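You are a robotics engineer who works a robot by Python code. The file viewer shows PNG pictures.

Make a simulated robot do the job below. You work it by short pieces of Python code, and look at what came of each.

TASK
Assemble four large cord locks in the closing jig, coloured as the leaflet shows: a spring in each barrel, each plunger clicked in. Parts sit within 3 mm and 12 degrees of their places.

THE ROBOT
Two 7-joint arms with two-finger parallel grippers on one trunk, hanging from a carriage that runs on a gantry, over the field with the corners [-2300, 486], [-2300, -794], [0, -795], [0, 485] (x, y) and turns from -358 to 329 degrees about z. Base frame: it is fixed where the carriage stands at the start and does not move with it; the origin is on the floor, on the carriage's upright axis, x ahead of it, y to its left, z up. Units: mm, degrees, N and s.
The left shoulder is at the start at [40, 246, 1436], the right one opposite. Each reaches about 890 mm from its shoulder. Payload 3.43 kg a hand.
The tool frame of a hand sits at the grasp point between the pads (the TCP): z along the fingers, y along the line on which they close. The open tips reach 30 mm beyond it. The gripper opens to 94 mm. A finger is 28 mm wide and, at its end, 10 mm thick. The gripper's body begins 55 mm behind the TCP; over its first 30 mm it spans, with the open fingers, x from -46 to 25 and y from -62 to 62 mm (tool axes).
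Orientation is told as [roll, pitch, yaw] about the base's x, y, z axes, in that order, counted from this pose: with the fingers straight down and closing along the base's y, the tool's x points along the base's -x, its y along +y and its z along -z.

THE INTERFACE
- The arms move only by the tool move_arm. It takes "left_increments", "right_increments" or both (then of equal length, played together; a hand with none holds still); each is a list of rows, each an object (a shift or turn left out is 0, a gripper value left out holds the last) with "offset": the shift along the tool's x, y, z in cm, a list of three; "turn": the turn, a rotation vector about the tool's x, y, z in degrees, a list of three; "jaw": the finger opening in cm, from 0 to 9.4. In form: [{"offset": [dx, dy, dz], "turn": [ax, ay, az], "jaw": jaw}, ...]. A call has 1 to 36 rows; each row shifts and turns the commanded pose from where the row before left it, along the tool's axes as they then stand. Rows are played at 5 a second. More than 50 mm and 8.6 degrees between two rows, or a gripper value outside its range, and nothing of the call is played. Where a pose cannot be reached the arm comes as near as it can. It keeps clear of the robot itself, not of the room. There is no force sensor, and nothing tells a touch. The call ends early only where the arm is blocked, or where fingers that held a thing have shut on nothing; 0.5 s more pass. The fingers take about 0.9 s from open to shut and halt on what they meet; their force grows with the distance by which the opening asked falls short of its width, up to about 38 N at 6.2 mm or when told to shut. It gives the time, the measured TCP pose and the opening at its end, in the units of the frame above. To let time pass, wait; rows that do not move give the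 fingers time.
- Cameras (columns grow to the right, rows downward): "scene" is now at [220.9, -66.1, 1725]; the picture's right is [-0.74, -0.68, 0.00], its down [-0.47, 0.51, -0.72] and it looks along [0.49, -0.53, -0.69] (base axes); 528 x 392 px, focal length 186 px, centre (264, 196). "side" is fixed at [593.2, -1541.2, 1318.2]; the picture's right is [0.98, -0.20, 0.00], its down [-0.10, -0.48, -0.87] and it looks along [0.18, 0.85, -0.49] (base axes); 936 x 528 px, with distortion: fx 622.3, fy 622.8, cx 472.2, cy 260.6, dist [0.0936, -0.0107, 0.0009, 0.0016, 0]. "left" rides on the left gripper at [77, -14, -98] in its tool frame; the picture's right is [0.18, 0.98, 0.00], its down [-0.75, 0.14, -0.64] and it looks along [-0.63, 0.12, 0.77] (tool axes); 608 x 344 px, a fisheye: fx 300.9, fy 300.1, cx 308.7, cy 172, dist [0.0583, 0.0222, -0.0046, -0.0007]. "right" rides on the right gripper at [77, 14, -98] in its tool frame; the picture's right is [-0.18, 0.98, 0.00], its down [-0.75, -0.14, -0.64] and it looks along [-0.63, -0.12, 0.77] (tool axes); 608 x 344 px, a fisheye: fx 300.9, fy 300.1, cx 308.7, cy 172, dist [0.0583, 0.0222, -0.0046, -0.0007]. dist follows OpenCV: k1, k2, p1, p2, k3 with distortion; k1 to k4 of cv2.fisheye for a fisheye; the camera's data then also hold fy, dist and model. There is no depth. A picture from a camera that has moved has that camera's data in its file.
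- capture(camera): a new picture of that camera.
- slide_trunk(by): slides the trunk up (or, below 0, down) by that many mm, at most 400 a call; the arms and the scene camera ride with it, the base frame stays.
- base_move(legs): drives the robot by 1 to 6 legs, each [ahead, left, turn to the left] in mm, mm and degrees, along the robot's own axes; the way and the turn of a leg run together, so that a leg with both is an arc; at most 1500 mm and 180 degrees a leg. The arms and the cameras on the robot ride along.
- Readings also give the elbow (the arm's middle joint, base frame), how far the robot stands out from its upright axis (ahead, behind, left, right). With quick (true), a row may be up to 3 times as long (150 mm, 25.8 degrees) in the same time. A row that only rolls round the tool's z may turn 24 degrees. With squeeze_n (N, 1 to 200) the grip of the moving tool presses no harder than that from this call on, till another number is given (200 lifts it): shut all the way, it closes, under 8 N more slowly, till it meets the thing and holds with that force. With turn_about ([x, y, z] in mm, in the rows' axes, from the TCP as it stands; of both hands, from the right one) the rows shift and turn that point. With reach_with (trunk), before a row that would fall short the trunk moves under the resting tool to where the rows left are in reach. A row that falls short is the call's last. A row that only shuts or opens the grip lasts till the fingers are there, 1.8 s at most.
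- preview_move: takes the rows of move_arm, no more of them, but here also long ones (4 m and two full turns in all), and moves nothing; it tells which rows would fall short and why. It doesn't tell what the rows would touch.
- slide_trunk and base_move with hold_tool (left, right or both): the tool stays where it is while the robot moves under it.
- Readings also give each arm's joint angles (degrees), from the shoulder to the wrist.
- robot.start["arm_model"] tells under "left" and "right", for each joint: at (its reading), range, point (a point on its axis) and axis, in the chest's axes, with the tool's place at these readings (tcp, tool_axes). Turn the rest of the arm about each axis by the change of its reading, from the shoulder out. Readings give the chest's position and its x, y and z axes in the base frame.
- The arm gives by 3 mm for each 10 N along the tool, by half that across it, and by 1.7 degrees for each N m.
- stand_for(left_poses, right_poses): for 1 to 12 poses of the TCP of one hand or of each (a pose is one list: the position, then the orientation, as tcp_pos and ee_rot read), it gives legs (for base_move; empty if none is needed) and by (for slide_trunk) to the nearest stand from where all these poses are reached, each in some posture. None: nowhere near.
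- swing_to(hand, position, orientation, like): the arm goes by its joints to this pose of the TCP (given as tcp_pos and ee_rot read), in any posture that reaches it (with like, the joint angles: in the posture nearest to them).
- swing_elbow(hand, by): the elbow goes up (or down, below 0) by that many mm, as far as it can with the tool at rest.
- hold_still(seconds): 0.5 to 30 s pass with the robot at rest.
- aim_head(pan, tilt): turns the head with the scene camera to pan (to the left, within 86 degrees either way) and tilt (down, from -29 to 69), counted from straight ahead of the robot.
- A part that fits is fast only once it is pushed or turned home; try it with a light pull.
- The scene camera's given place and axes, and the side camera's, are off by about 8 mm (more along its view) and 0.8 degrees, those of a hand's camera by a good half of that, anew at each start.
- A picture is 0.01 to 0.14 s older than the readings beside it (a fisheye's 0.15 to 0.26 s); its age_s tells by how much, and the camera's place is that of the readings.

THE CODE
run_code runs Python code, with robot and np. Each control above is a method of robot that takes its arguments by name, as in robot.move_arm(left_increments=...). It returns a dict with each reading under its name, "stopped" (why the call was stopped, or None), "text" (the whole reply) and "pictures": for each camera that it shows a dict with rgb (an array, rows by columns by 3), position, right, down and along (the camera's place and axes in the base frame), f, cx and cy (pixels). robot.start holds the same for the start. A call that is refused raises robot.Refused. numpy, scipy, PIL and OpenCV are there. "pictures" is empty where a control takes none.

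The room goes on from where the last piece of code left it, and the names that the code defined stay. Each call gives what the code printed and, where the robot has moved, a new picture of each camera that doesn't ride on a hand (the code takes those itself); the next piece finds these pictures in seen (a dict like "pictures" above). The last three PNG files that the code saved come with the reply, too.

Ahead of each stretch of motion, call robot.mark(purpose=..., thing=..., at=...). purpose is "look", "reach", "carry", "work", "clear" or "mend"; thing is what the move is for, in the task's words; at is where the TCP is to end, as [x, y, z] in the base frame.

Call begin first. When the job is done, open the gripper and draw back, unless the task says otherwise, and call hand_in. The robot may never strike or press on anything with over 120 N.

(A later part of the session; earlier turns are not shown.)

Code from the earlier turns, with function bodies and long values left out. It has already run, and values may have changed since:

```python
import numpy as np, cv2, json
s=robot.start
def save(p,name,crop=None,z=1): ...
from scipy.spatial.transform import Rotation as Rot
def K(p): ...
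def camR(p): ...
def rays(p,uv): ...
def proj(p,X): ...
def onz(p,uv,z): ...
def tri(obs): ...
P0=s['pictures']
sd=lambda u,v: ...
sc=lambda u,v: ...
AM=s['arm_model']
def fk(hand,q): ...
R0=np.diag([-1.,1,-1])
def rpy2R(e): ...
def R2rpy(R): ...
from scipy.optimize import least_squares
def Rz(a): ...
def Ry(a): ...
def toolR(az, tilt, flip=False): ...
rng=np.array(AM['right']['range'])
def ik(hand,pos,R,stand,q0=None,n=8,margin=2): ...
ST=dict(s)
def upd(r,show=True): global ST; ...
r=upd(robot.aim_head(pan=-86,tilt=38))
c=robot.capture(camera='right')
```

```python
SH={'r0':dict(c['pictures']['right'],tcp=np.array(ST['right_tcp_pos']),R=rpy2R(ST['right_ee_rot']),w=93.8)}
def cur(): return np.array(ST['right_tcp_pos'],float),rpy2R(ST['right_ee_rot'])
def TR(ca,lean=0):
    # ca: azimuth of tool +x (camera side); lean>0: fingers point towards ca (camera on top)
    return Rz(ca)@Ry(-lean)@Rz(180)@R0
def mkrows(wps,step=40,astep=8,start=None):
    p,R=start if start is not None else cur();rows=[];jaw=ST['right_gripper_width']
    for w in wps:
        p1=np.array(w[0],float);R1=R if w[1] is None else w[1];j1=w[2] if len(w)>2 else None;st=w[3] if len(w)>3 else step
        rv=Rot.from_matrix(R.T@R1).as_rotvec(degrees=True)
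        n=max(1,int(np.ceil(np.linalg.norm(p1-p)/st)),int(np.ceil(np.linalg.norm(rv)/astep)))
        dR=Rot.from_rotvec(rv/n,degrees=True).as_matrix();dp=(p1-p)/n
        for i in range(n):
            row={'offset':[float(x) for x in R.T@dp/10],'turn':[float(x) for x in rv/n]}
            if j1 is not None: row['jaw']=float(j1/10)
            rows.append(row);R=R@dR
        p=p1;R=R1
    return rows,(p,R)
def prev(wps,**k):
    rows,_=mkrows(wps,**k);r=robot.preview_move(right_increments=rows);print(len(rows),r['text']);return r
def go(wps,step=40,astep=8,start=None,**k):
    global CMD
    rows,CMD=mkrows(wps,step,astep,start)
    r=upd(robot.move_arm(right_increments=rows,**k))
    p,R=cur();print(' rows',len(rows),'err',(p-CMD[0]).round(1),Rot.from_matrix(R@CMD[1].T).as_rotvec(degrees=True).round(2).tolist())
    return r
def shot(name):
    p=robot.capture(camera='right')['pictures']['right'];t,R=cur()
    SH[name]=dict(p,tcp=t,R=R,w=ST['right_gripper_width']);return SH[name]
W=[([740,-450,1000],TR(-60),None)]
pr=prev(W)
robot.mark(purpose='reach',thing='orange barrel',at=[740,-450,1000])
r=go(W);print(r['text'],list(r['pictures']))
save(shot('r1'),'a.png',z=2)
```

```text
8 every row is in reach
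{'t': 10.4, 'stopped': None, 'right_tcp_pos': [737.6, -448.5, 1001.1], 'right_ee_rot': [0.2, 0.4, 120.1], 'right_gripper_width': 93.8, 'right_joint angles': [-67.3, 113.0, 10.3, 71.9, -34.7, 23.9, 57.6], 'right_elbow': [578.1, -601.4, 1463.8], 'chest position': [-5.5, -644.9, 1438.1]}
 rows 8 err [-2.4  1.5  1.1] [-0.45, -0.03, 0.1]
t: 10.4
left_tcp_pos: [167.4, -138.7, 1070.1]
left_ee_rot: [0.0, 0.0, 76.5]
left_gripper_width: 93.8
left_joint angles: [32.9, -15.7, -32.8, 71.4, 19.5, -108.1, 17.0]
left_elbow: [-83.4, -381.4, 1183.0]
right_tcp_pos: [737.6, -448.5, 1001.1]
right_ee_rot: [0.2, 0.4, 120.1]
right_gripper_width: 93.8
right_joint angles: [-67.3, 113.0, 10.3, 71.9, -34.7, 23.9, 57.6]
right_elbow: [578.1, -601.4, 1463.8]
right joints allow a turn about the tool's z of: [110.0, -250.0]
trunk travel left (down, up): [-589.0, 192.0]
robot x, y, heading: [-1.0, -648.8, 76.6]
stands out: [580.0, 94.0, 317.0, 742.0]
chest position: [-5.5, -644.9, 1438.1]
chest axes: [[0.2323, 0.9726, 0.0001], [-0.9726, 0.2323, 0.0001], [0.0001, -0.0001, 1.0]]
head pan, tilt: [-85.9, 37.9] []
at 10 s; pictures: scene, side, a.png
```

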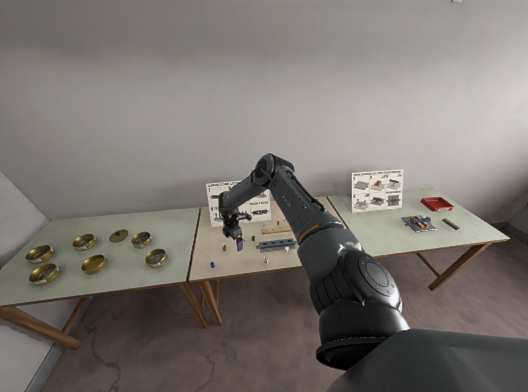

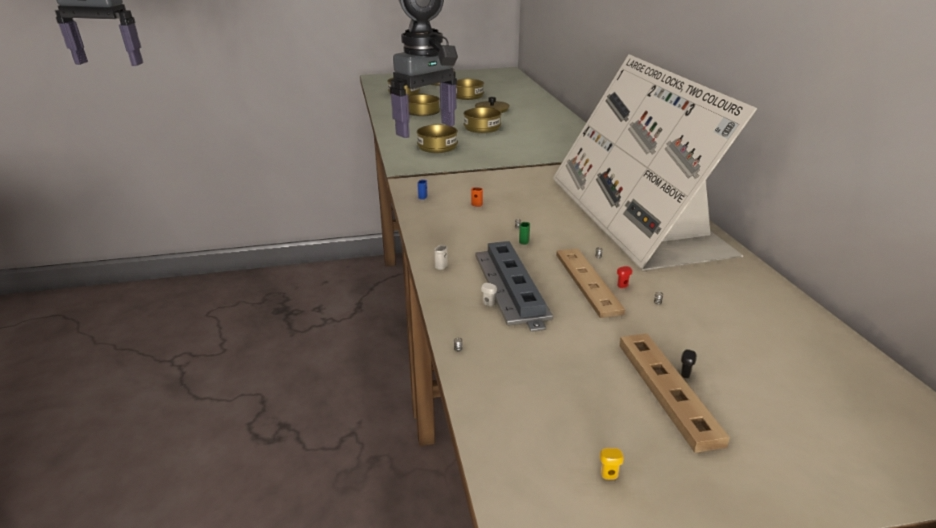

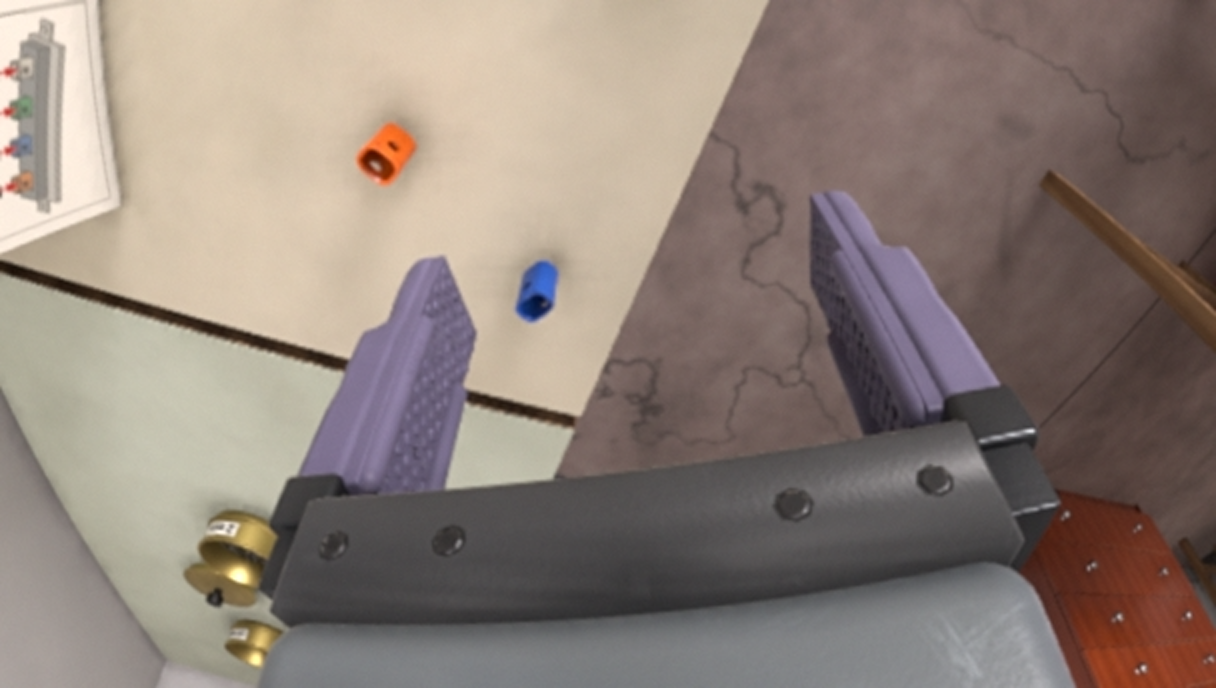

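```python
robot.mark(purpose='reach',thing='orange barrel',at=[738,-449,1001])
r=upd(robot.slide_trunk(by=-400,hold_tool='right'));print(r['text'])
save(shot('r2'),'a.png',z=2)
```

```text
{'t': 16.8, 'stopped': None, 'right_tcp_pos': [738.3, -448.7, 1002.3], 'right_ee_rot': [0.0, 0.4, 119.9], 'right_gripper_width': 93.8, 'right_joint angles': [-13.1, 134.6, -13.0, 71.5, -77.6, 49.9, 34.0], 'right_elbow': [502.2, -639.2, 1257.0], 'chest position': [-4.6, -644.1, 1036.5]}
t: 16.8
left_tcp_pos: [167.2, -138.8, 671.6]
left_ee_rot: [0.0, 0.0, 76.5]
left_gripper_width: 93.8
left_joint angles: [33.1, -15.6, -33.1, 71.7, 20.1, -108.4, 16.6]
left_elbow: [-85.2, -380.4, 780.2]
right_tcp_pos: [738.3, -448.7, 1002.3]
right_ee_rot: [0.0, 0.4, 119.9]
right_gripper_width: 93.8
right_joint angles: [-13.1, 134.6, -13.0, 71.5, -77.6, 49.9, 34.0]
right_elbow: [502.2, -639.2, 1257.0]
trunk travel left (down, up): [-189.0, 592.0]
robot x, y, heading: [-1.0, -648.8, 76.6]
stands out: [580.0, 94.0, 317.0, 741.0]
chest position: [-4.6, -644.1, 1036.5]
chest axes: [[0.2324, 0.9726, 0.0], [-0.9726, 0.2324, 0.0], [0.0, 0.0, 1.0]]
head pan, tilt: [-85.9, 38.0]
at 17 s; pictures: scene, side, a.png
```

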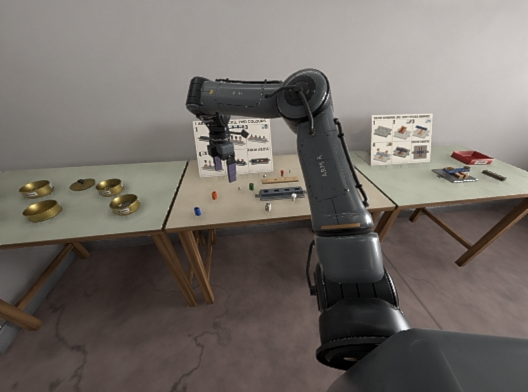

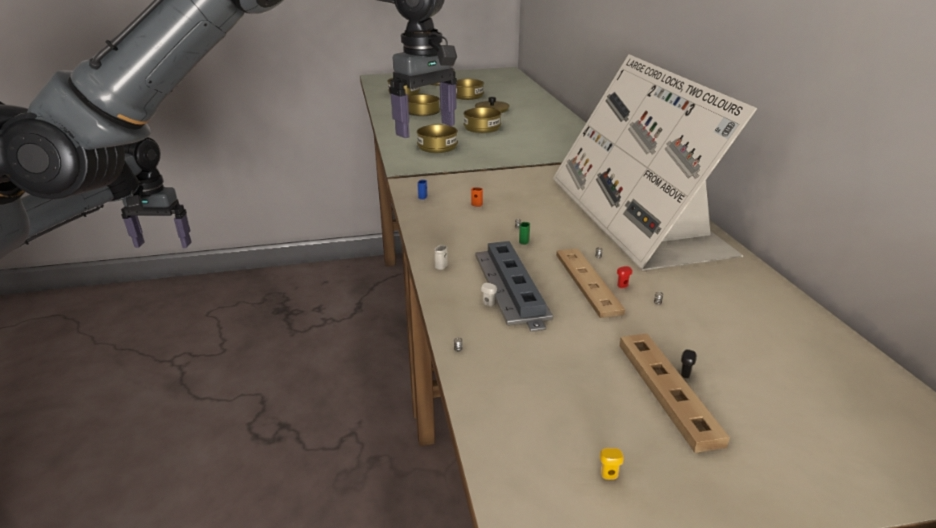

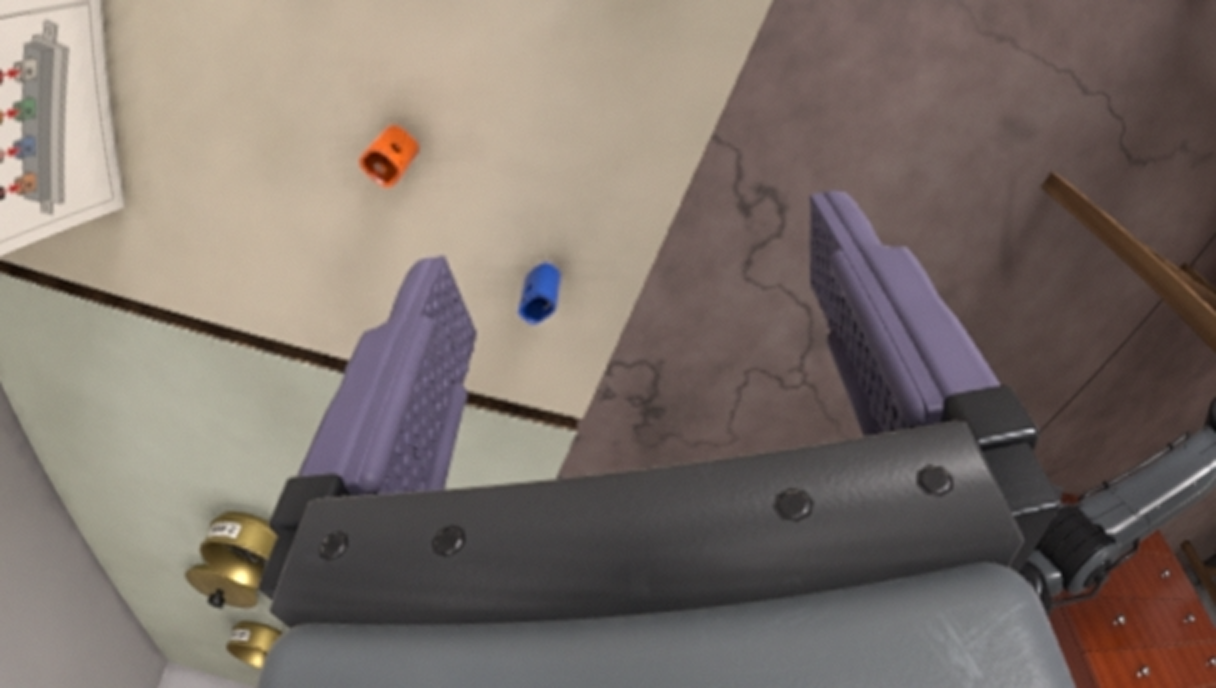

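```python
def ortho(p,c,half=30,sc=10,grid=10):
    # top view on plane z=c[2]; right = +x, up = +y
    n=int(2*half*sc);g=(np.arange(n)+.5)/sc-half
    X,Y=np.meshgrid(c[0]+g,c[1]-g);uv=proj(p,np.c_[X.ravel(),Y.ravel(),np.full(X.size,c[2])]).reshape(n,n,2).astype(np.float32)
    im=cv2.remap(p['rgb'],uv[...,0],uv[...,1],cv2.INTER_CUBIC)
    if grid:
        for a in np.arange(-(half//grid)*grid,half+.1,grid):
            for b in np.arange(-(half//grid)*grid,half+.1,grid):
                cv2.drawMarker(im,(int((a+half)*sc),int((b+half)*sc)),(0,255,255),cv2.MARKER_CROSS,12 if a==0 and b==0 else 4,1)
    return im
h2=lambda u,v:((u+.5)/2-.5,(v+.5)/2-.5)
print(tri([(SH['r0'],h2(262,389)),(SH['r2'],h2(389,157))]))
print(tri([(SH['r0'],h2(262,389)),(SH['r2'],h2(389,157)),(P0['left'],h2(218,361))]))
print(tri([(SH['r0'],h2(218,479)),(SH['r2'],h2(122,208))]))
save(np.hstack([ortho(SH['r2'],[840,-378,815]),ortho(SH['r2'],[740,-314,815])]),'a.png')
def toolcam(p):
    q=dict(p);R=p['R'];q['position']=R.T@(p['position']-p['tcp'])
    for k in('right','down','along'):q[k]=R.T@p[k]
    return q
for k in SH:
    q=toolcam(SH[k]);print(q['position'].round(2).tolist(),camR(q).T.round(4).tolist())
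def draw(p,polys,crop,z,cols=None):
    im=cv2.resize(p['rgb'][crop[1]:crop[3],crop[0]:crop[2]],None,fx=z,fy=z,interpolation=cv2.INTER_CUBIC)
    for i,X in enumerate(polys):
        u=(proj(p,X)-crop[:2]+.5)*z-.5
        cv2.polylines(im,[np.round(u*16).astype(np.int32)],True,cols[i] if cols else (0,255,0),1,cv2.LINE_AA,4)
    return im
def fingers(w):
    out=[]
    for sg in(-1,1):
        out.append([[14,sg*w/2,30],[-14,sg*w/2,30],[-14,sg*w/2,-20],[14,sg*w/2,-20]])
        out.append([[14,sg*w/2,30],[14,sg*(w/2+10),30],[14,sg*(w/2+10),5],[14,sg*w/2,5]])
    return out
save(draw(toolcam(SH['r2']),fingers(93.8),(140,80,510,260),4),'b.png')
```

```text
(array([ 844.5, -371.5,  797. ]), [1.2, 1.2])
(array([ 845.2, -371.6,  798.4]), [2.3, 1.2, 2.5])
(array([1034. , -284.7,  790.3]), [1.3, 1.3])
[77.14, 14.58, -96.77] [[-0.1865, 0.9825, 0.0017], [-0.7532, -0.1418, -0.6422], [-0.6307, -0.1211, 0.7665]]
[76.53, 12.64, -96.12] [[-0.185, 0.9827, 0.0005], [-0.7521, -0.1411, -0.6439], [-0.6328, -0.1195, 0.7652]]
[76.71, 13.61, -96.37] [[-0.185, 0.9827, 0.0], [-0.7535, -0.1418, -0.6419], [-0.6308, -0.1189, 0.7668]]
at 17 s; pictures: a.png, b.png
```

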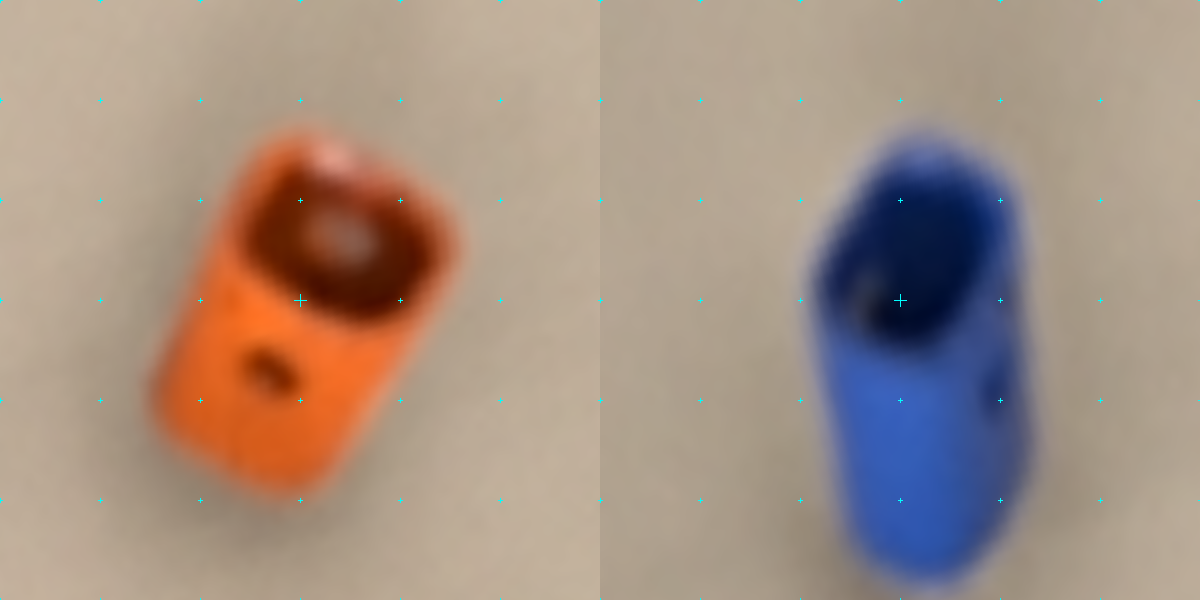

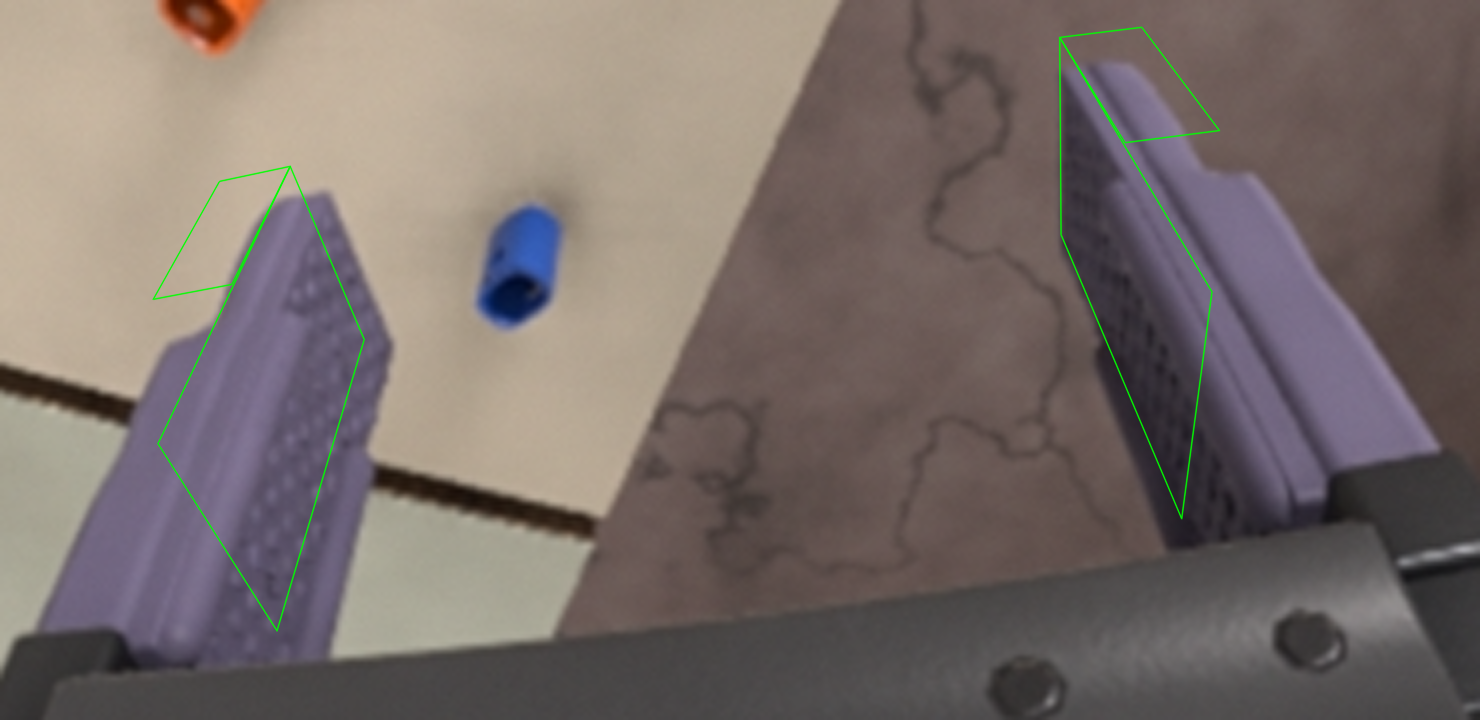

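```python
W=[([844,-372,885],TR(-30),44)]
pr=prev(W+[([844,-372,825],None)])
robot.mark(purpose='reach',thing='orange barrel',at=[844,-372,885])
r=go(W,step=35)
save(shot('r3'),'a.png',z=2)
save(ortho(SH['r3'],[844,-372,815],25,16,5),'b.png')
save(draw(toolcam(SH['r3']),fingers(SH['r3']['w']),(200,70,440,260),5),'c.png')
q=toolcam(SH['r3']);print(q['position'].round(2).tolist(),camR(q).T.round(4).tolist())
```

```text
7 every row is in reach
{'t': 18.6, 'stopped': None, 'right_tcp_pos': [844.3, -373.8, 885.4], 'right_ee_rot': [-0.1, -0.2, 150.2], 'right_gripper_width': 43.3, 'right_joint angles': [-56.6, 134.4, -12.3, 37.4, -40.2, 71.7, 22.1], 'right_elbow': [533.3, -515.6, 1137.1], 'chest position': [-5.2, -646.2, 1035.0]}
 rows 6 err [ 0.3 -1.8  0.4] [0.19, 0.12, 0.2]
[76.45, 14.39, -97.59] [[-0.1847, 0.9828, 0.0033], [-0.7536, -0.1395, -0.6424], [-0.6309, -0.1211, 0.7663]]
at 19 s; pictures: scene, side, a.png, b.png, c.png
```

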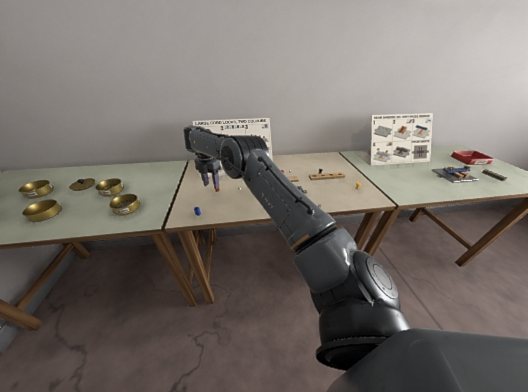

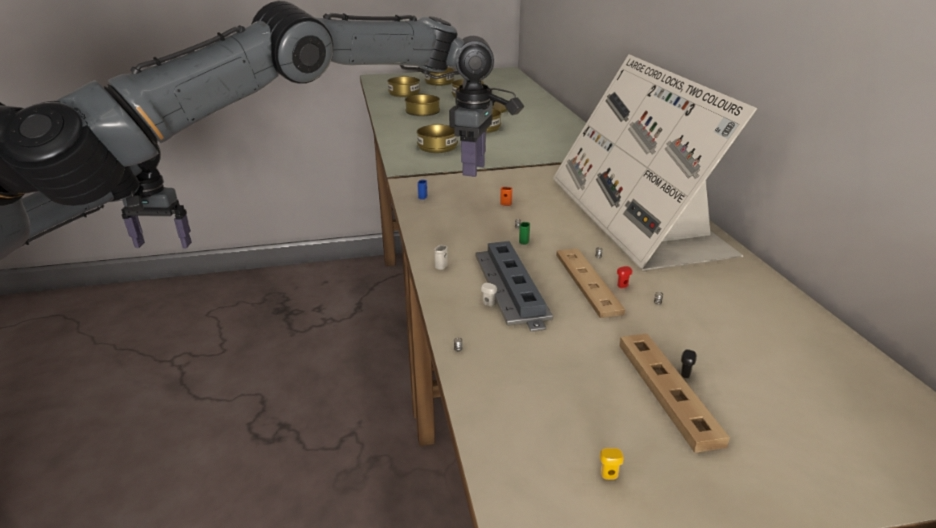

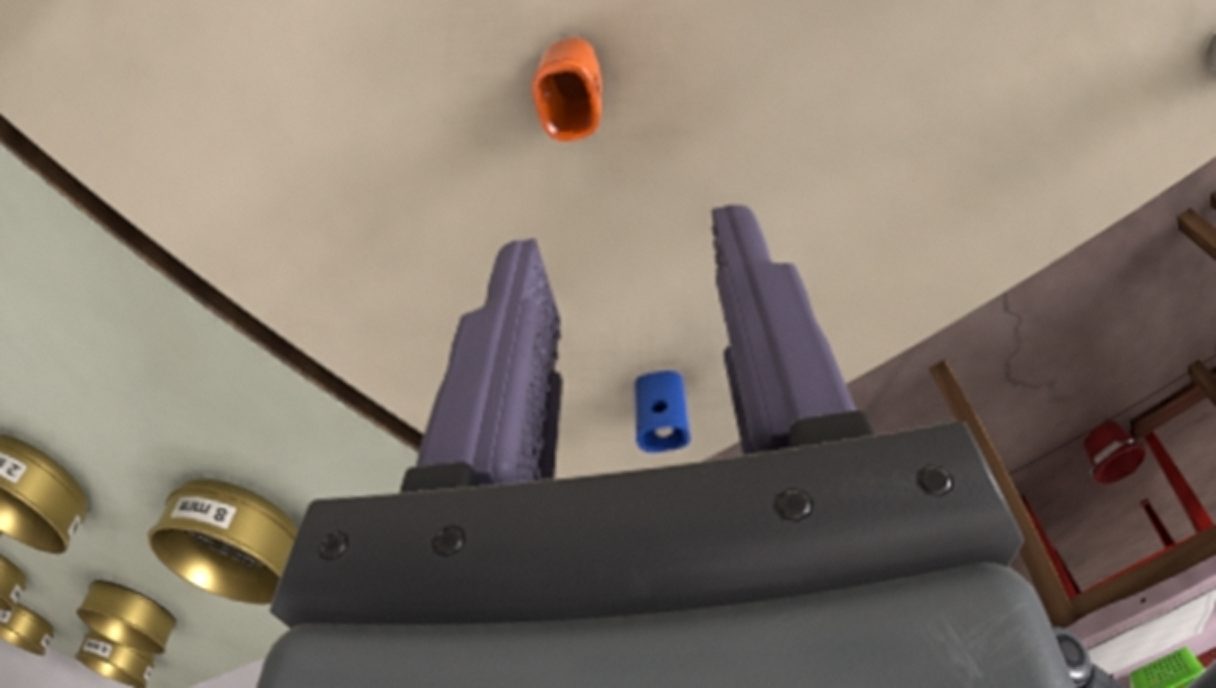

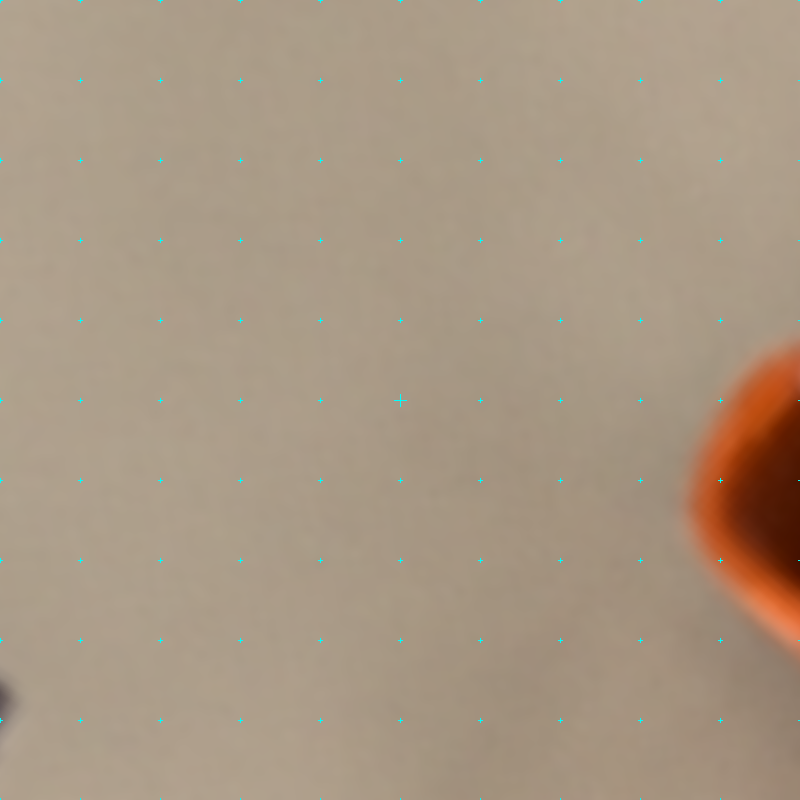

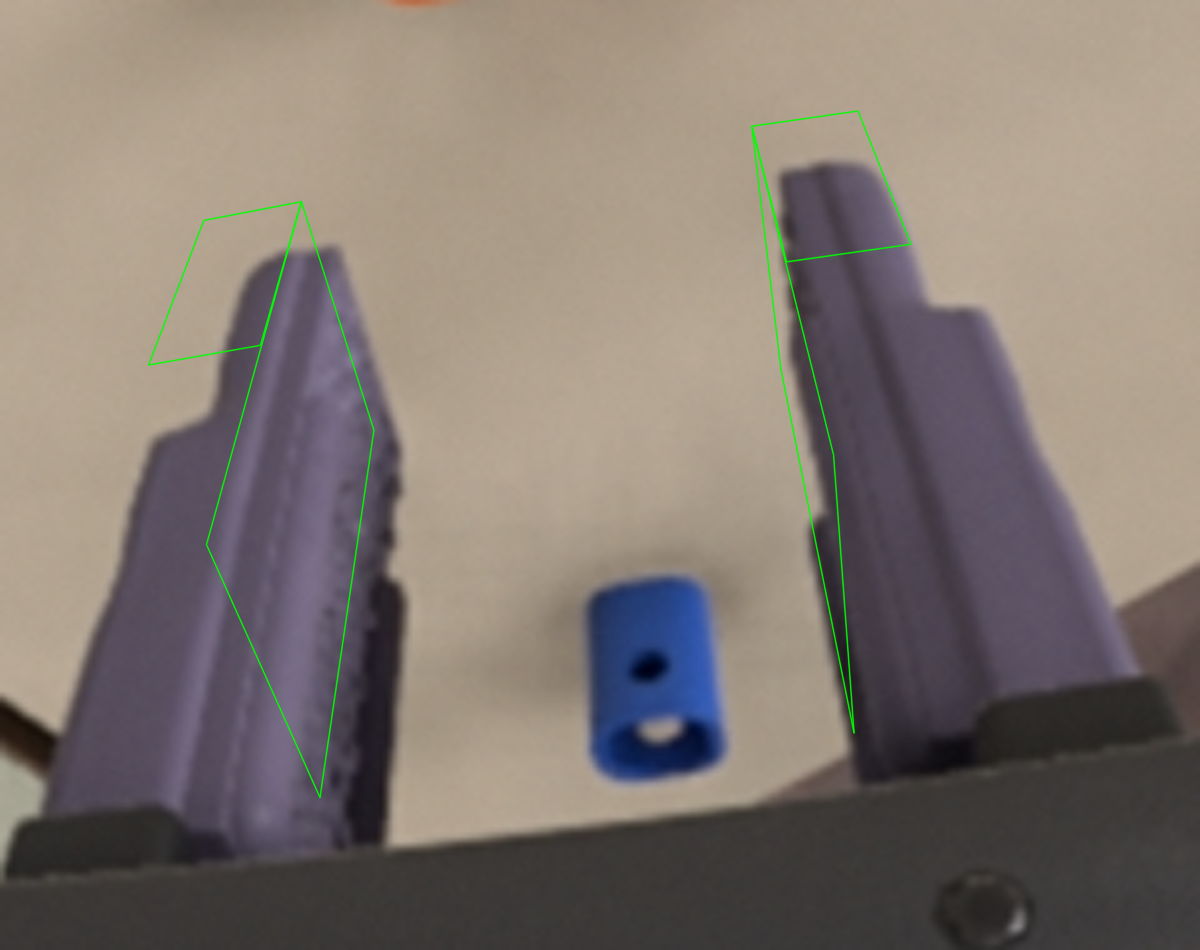

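```python
import time
def side(): return robot.capture(camera='side')['pictures']['side']
time.sleep(1.5)
save(shot('r4'),'a.png',z=2)
S1=side();save(S1,'b.png',(400,160,760,500),3)
print(SH['r4']['position'],SH['r3']['position'],SH['r3']['age_s'])
```

```text
[ 903.6 -424.6  982.7] [ 903.7 -424.6  982.7] 0.167
at 19 s; pictures: a.png, b.png
```

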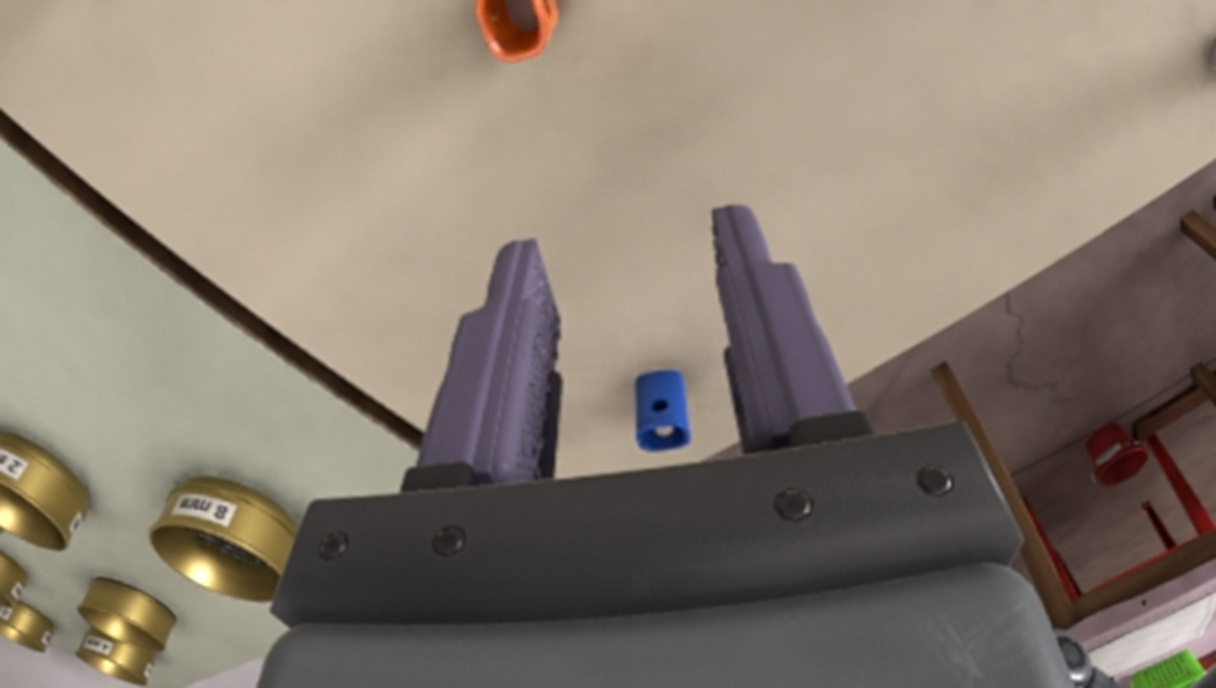

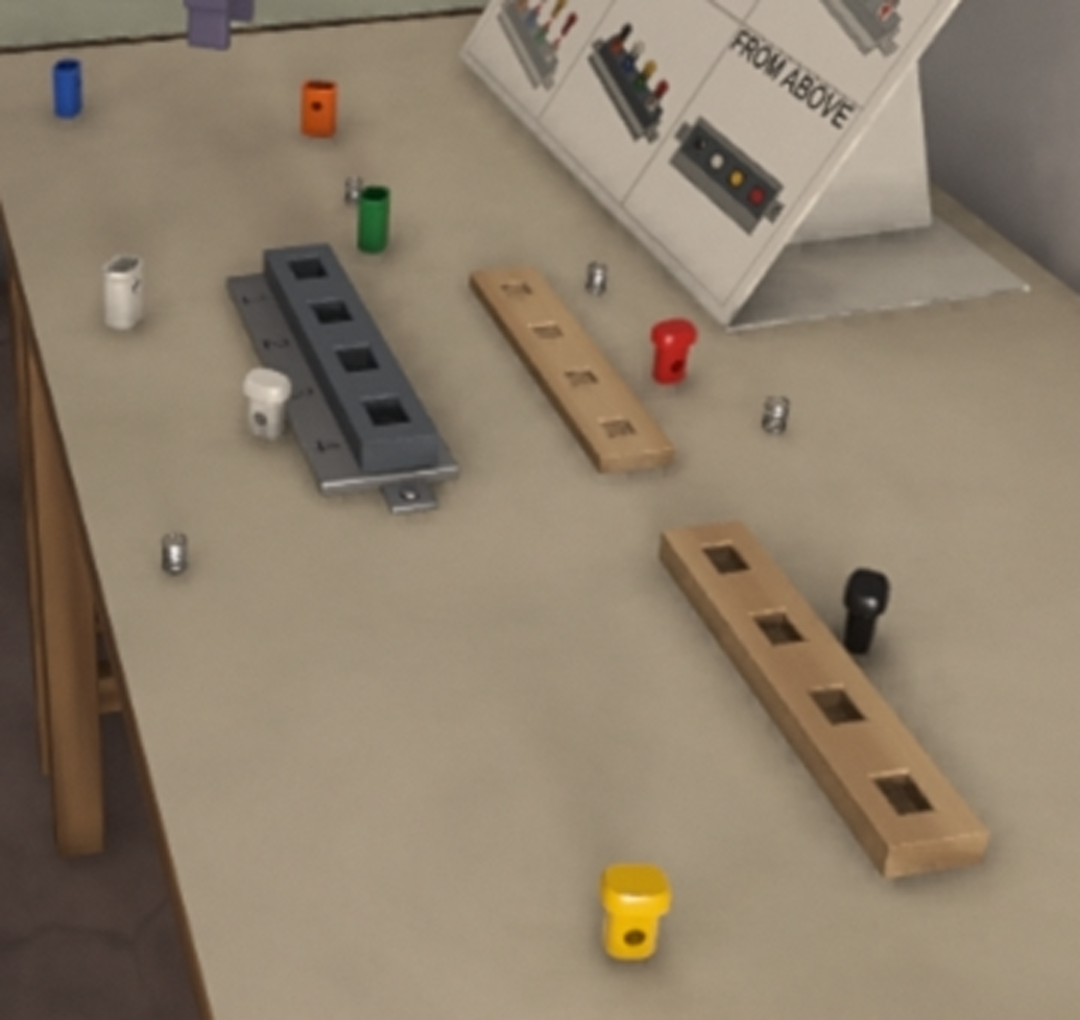

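```python
def gridcrop(p,c,h=12,z=16):
    im=p['rgb'];x0,y0=int(round(c[0]))-h,int(round(c[1]))-h
    M=np.array([[z,0,(-x0+.5)*z-.5],[0,z,(-y0+.5)*z-.5]],float)
    o=cv2.warpAffine(im,M,(2*h*z,2*h*z),flags=cv2.INTER_CUBIC)
    u=M@[c[0],c[1],1];cv2.drawMarker(o,(int(u[0]),int(u[1])),(0,255,0),cv2.MARKER_CROSS,z,1);return o
def mosaic(ims,n=4):
    ims=list(ims)
    while len(ims)%n: ims.append(np.zeros_like(ims[0]))
    return np.vstack([np.hstack(ims[i:i+n]) for i in range(0,len(ims),n)])
cz=lambda u,v,x0,y0,z:(x0+(u+.5)/z-.5,y0+(v+.5)/z-.5)
FO=[('r2',cz(329,192,140,80,4)),('r2',cz(393,347,140,80,4)),('r2',cz(1063,66,140,80,4)),('r2',cz(1062,238,140,80,4)),
('r4',cz(340,247,200,70,5)),('r4',cz(401,445,200,70,5)),('r4',cz(780,174,200,70,5)),('r4',cz(152,438,200,70,5)),
('r4',h2(333,545)),('r4',h2(449,540)),('r4',h2(793,503)),('r4',h2(934,480))]
save(mosaic([gridcrop(SH[k],u,12,14) for k,u in FO]),'a.png')
print([(k,np.round(u,1)) for k,u in FO])
SH['s0']=dict(P0['right'],tcp=np.array(s['right_tcp_pos']),R=rpy2R(s['right_ee_rot']),w=93.8)
save(mosaic([ortho(SH[k],[600,0,0],600,.6,0) for k in('s0','r0','r2','r4')],2),'b.png')
```

```text
[('r2', array([221.9, 127.6])), ('r2', array([237.9, 166.4])), ('r2', array([405.4,  96.1])), ('r2', array([405.1, 139.1])), ('r4', array([267.6, 119. ])), ('r4', array([279.8, 158.6])), ('r4', array([355.6, 104.4])), ('r4', array([230. , 157.2])), ('r4', array([166.2, 272.2])), ('r4', array([224.2, 269.8])), ('r4', array([396.2, 251.2])), ('r4', array([466.8, 239.8]))]
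at 19 s; pictures: a.png, b.png
```

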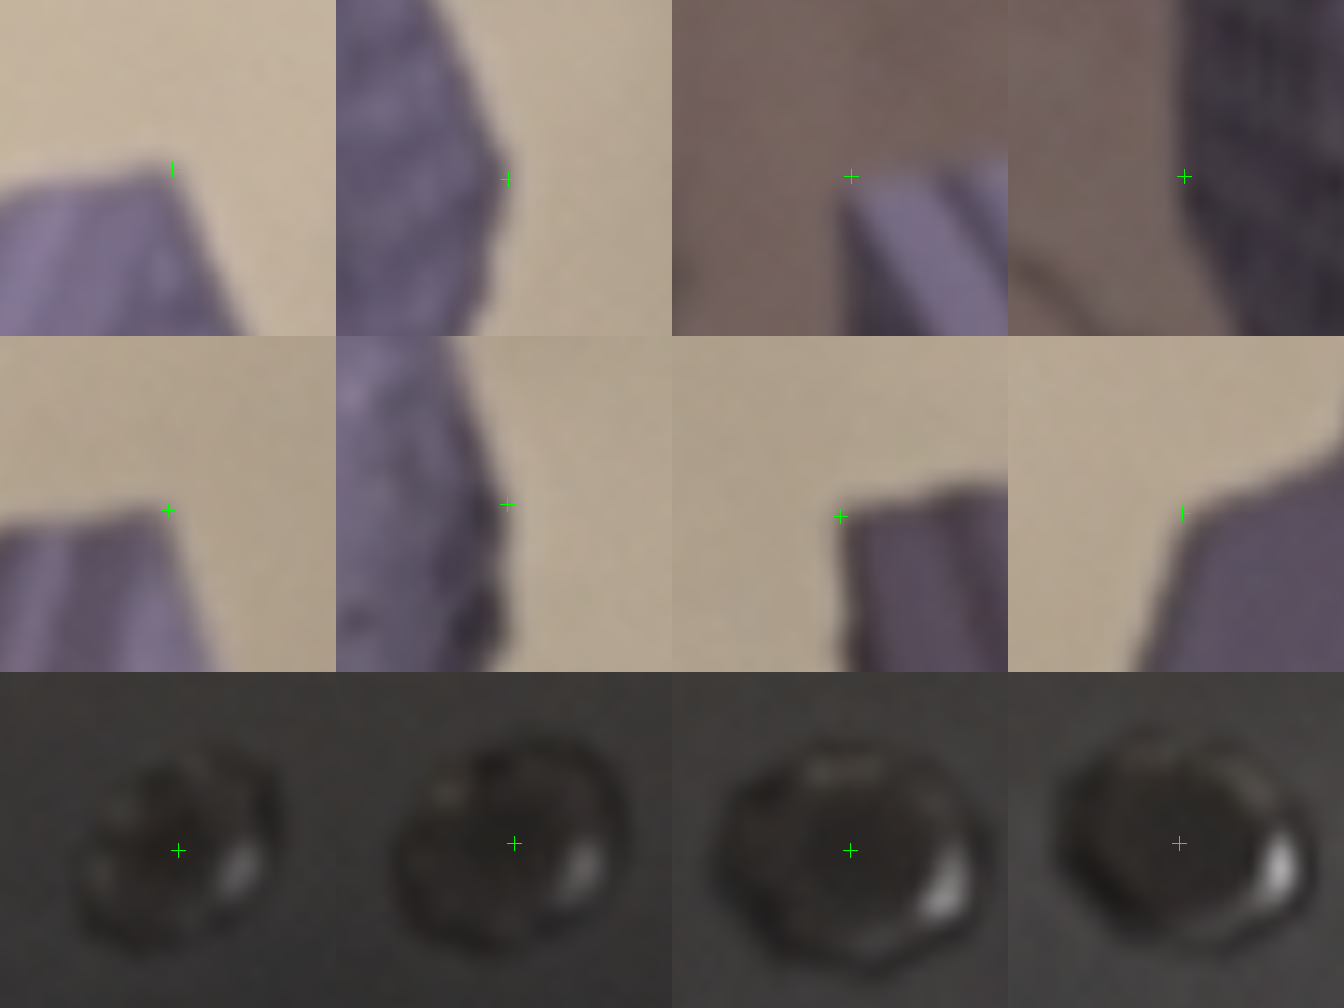

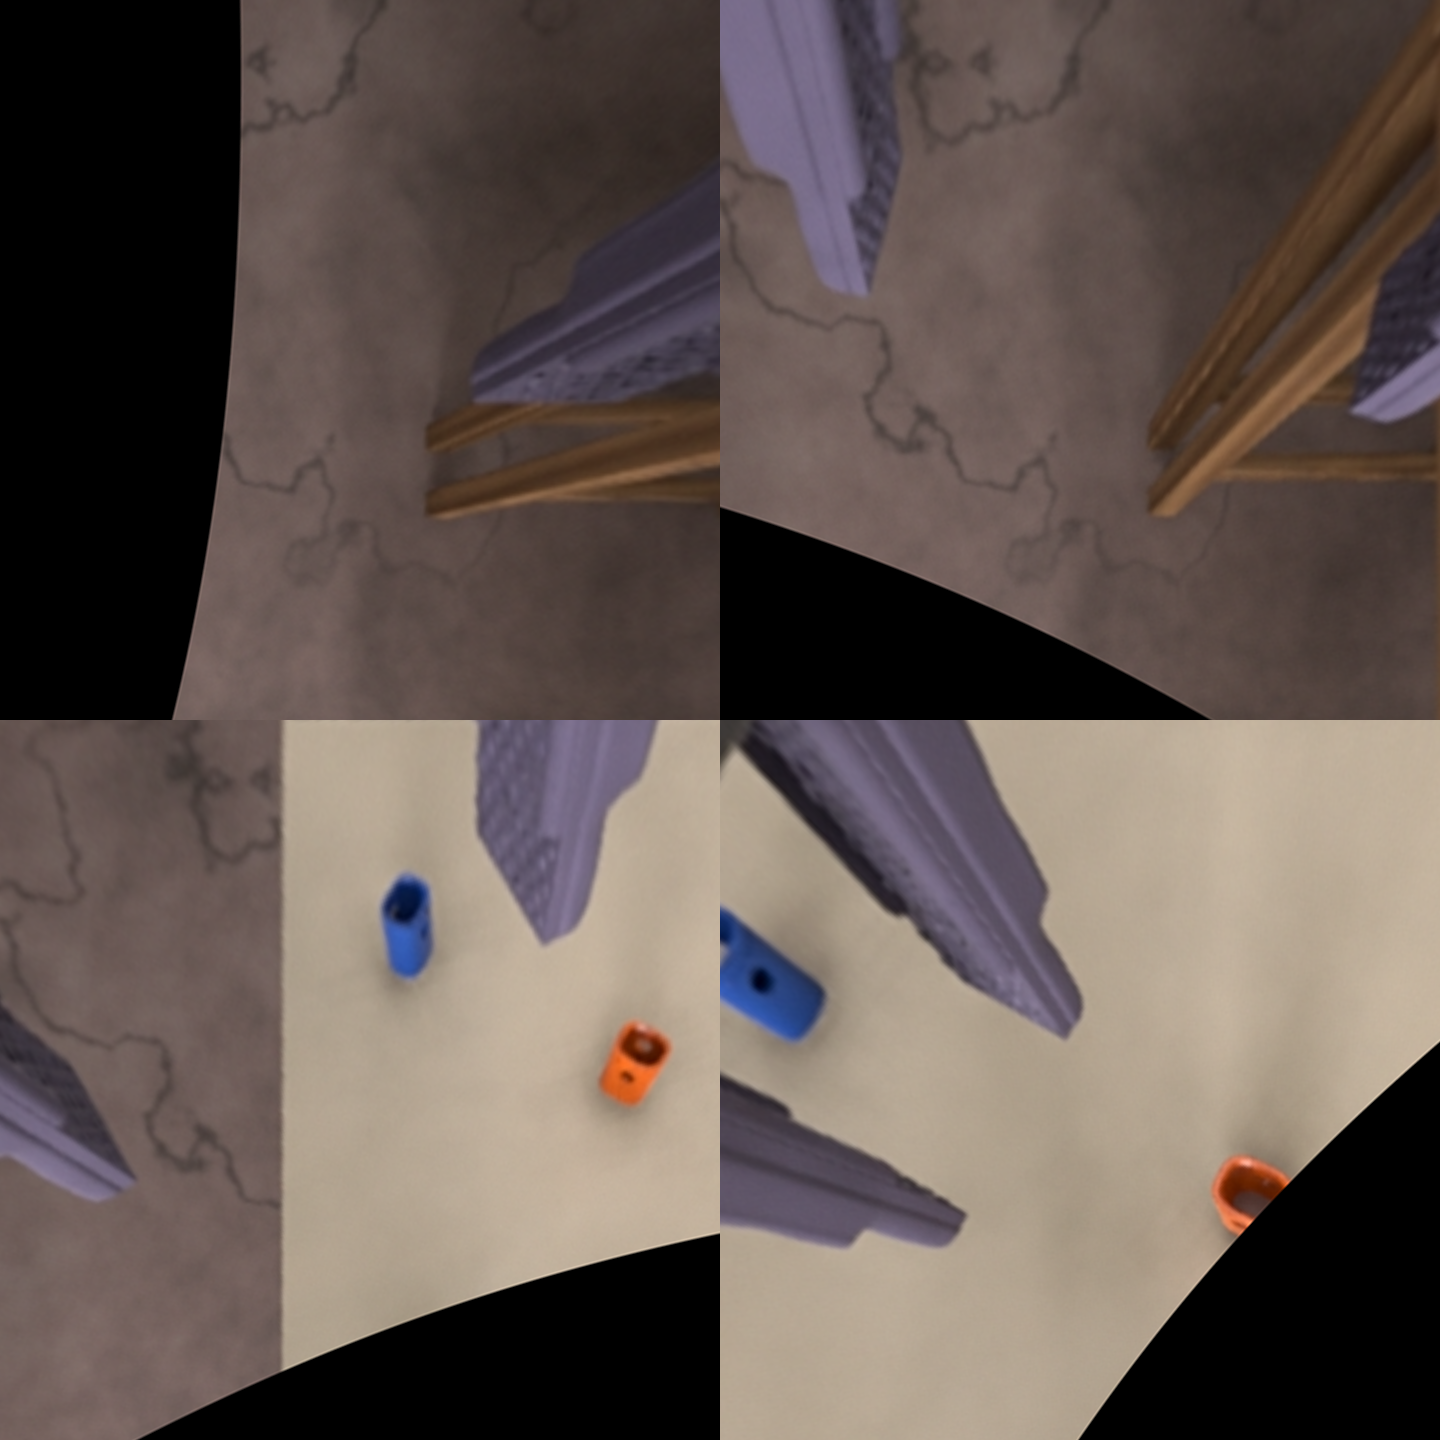

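```python
Rm0=Rot.from_matrix(np.array([[-0.1844,0.9828,0],[-0.7538,-0.1414,-0.6417],[-0.6307,-0.1184,0.767]]).T).as_matrix();tm0=np.array([77,14.2,-97.6])
def rv(v): return cv2.Rodrigues(np.radians(np.array(v,float)))[0]
def toolpose(p):
    Rc=Rot.from_matrix(camR(p)).as_matrix()@Rm0.T;tc=p['position']-Rc@tm0
    return (tc+p['tcp'])/2,Rot.from_matrix([Rc,p['R']]).mean().as_matrix()
def withpose(p,pos,R): return dict(p,position=pos,right=R[:,0],down=R[:,1],along=R[:,2])
MT=np.zeros(6)
def cam(k,m=None,d=None,pose=None):
    p=SH[k];m=MT if m is None else m
    if 'tp' not in p: p['tp']=toolpose(p)
    t,R=p['tp'] if pose is None else pose
    if d is not None: t=t+d[:3];R=rv(d[3:])@R
    return withpose(p,t+R@(tm0+m[:3]),R@rv(m[3:6])@Rm0)
def tcam(k,m=None): return cam(k,m,pose=(np.zeros(3),np.eye(3)))
def match(a,b,c,half=60,sc=1,srch=20):
    A=cv2.cvtColor(ortho(a,c,half,sc,0),cv2.COLOR_RGB2GRAY).astype(np.float32);B=cv2.cvtColor(ortho(b,c,half+srch,sc,0),cv2.COLOR_RGB2GRAY).astype(np.float32)
    hp=lambda x:x-cv2.GaussianBlur(x,(0,0),15)
    r=cv2.matchTemplate(hp(B),hp(A),cv2.TM_CCOEFF_NORMED);_,mx,_,l=cv2.minMaxLoc(r)
    d=np.array([l[0]/sc-srch,-(l[1]/sc-srch),0]);return proj(a,c)[0],proj(b,np.array(c)+d)[0],mx,d
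fl=lambda u,v:[u/.6,600-v/.6,0]
FM=[]
for a,b,pp in(('s0','r0',[(348,70),(290,110),(315,465),(345,530),(280,480)]),('r0','r2',[(150,400),(195,430),(150,325),(215,65),(225,125)])):
    for q in pp:
        ua,ub,mx,d=match(cam(a),cam(b),fl(*q));print(a,b,round(mx,2),d)
        if mx>.6: FM.append((a,ua,b,ub))
FC=[('r2',-1,1,(221.9,127.3)),('r2',-1,-1,(237.9,166.4)),('r2',1,1,(404.5,95.6)),('r2',1,-1,(404.9,141.8)),('r4',-1,1,(267.6,118.6)),('r4',-1,-1,(279.9,158.8)),('r4',1,1,(355.4,104.1))]
SC=[(166.4,272.2),(224.0,269.9),(396.2,251.6),(467.0,239.8)]
def fres(m,e):
    c=tcam('r2',m);o=[]
    for k,sg,sx,u in FC:
        w=94 if k=='r2' else 43.6+e[1]
        o+=list((proj(c,[sx*e[0],sg*(w/2+e[2]),30])[0]-u)/(.3 if sx>0 else .7))
    o+=[e[1]/.4,e[2]/.5,(e[0]-13)/1.5]
    X=[[e[3],-e[4],e[6]],[e[3],-e[5],e[6]],[e[3],e[5],e[6]],[e[3],e[4],e[6]]]
    o+=list(((proj(c,X)-SC)/.4).ravel())+[(e[3]-25)/1.]
    return o
def f(x):
    m=x[:6];o=fres(m,x[6:13])+list(m[:3]/3)+list(m[3:]/.35)
    D={k:x[13+6*i:19+6*i] for i,k in enumerate(('s0','r0','r2'))}
    for d in D.values(): o+=list(d[:3]/.5)+list(d[3:]/.06)
    for a,ua,b,ub in FM: o+=list((onz(cam(a,m,D[a]),ua,0)-onz(cam(b,m,D[b]),ub,0))[0,:2]/1.5)
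    return np.array(o)
r_=least_squares(f,np.r_[np.zeros(6),13,0,0,25,40,20,-62,np.zeros(18)])
print(r_.x[:13].round(2).tolist(),r_.cost,np.sqrt(np.diag(np.linalg.inv(r_.jac.T@r_.jac)))[:13].round(2).tolist());print(r_.fun[:26])
MT=r_.x[:6].copy();E0=r_.x[6:13].copy()
save(mosaic([ortho(cam('r4'),[903,-386,815],25,12,5),ortho(cam('r3'),[875,-380,815],25,12,5),ortho(cam('r4'),[740,-310,815],25,12,5),ortho(cam('r2'),[740,-310,815],25,12,5)],2),'a.png')
```

```text
s0 r0 0.96 [ 3. -0.  0.]
s0 r0 0.95 [3. 1. 0.]
s0 r0 0.96 [3. 3. 0.]
s0 r0 0.94 [3. 3. 0.]
s0 r0 0.96 [3. 2. 0.]
r0 r2 0.86 [3. 1. 0.]
r0 r2 0.97 [2. 1. 0.]
r0 r2 0.87 [3. 1. 0.]
r0 r2 0.93 [3. 3. 0.]
r0 r2 0.96 [2. 2. 0.]
[7.16, -2.54, -4.28, -0.26, -0.31, 0.13, 13.48, 0.38, 0.16, 24.31, 38.43, 21.08, -63.01] 18.390049491257738 [0.63, 0.21, 0.9, 0.05, 0.06, 0.09, 0.17, 0.31, 0.3, 0.58, 0.47, 0.27, 0.7]
[-0.2 -0.6  0.6 -0.1  1.1  3.2  0.1 -1.5 -0.2 -0.9  0.7  1.2 -0.8 -1.6
  1.   0.3  0.3 -0.   1.1 -0.1  0.3 -0.1 -0.1 -0.3 -1.1 -0.7]
at 19 s; pictures: a.png
```

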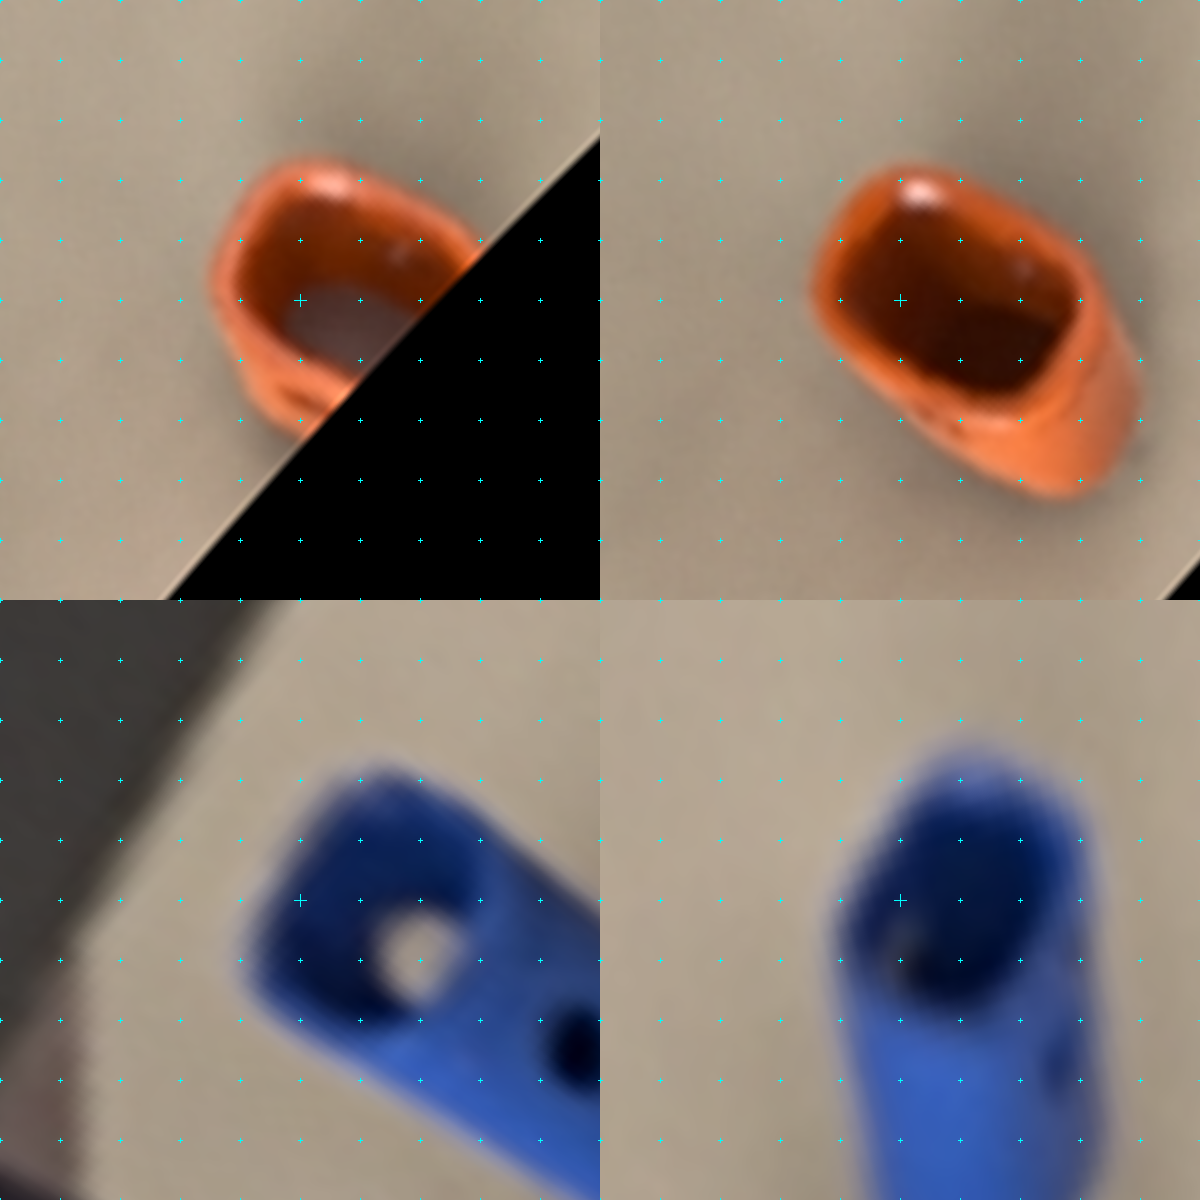

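```python
def at(P,R,g=(0,0,30)): return np.array(P,float)-R@np.array(g,float)
def settle(name):
    time.sleep(.6);return shot(name)
R=TR(-30,25)
W=[(at([907.5,-384.3,840],R),R,None)]
pr=prev(W+[(at([907.5,-384.3,808],R),R,None),(at([907.5,-384.3,880],R),R,None),(at([850,-600,860],TR(-92,25)),TR(-92,25))])
robot.mark(purpose='reach',thing='orange barrel',at=[float(v) for v in W[0][0]])
if 'every row' in pr['text']:
    r=go(W,step=25,astep=6)
    save(settle('r5'),'a.png',z=2)
    save(ortho(cam('r5'),[907.5,-384.3,816],25,16,5),'b.png')
```

```text
15 every row is in reach
{'t': 20.3, 'stopped': None, 'right_tcp_pos': [895.1, -377.6, 865.3], 'right_ee_rot': [0.0, 25.2, 149.7], 'right_gripper_width': 43.3, 'right_joint angles': [-65.2, 139.5, -15.3, 36.6, -41.8, 52.6, 26.1], 'right_elbow': [517.7, -482.4, 1112.6], 'chest position': [-5.5, -645.9, 1035.0]}
 rows 5 err [-1.4  0.4 -1.9] [-0.1, -0.17, -0.3]
at 20 s; pictures: scene, side, a.png, b.png
```

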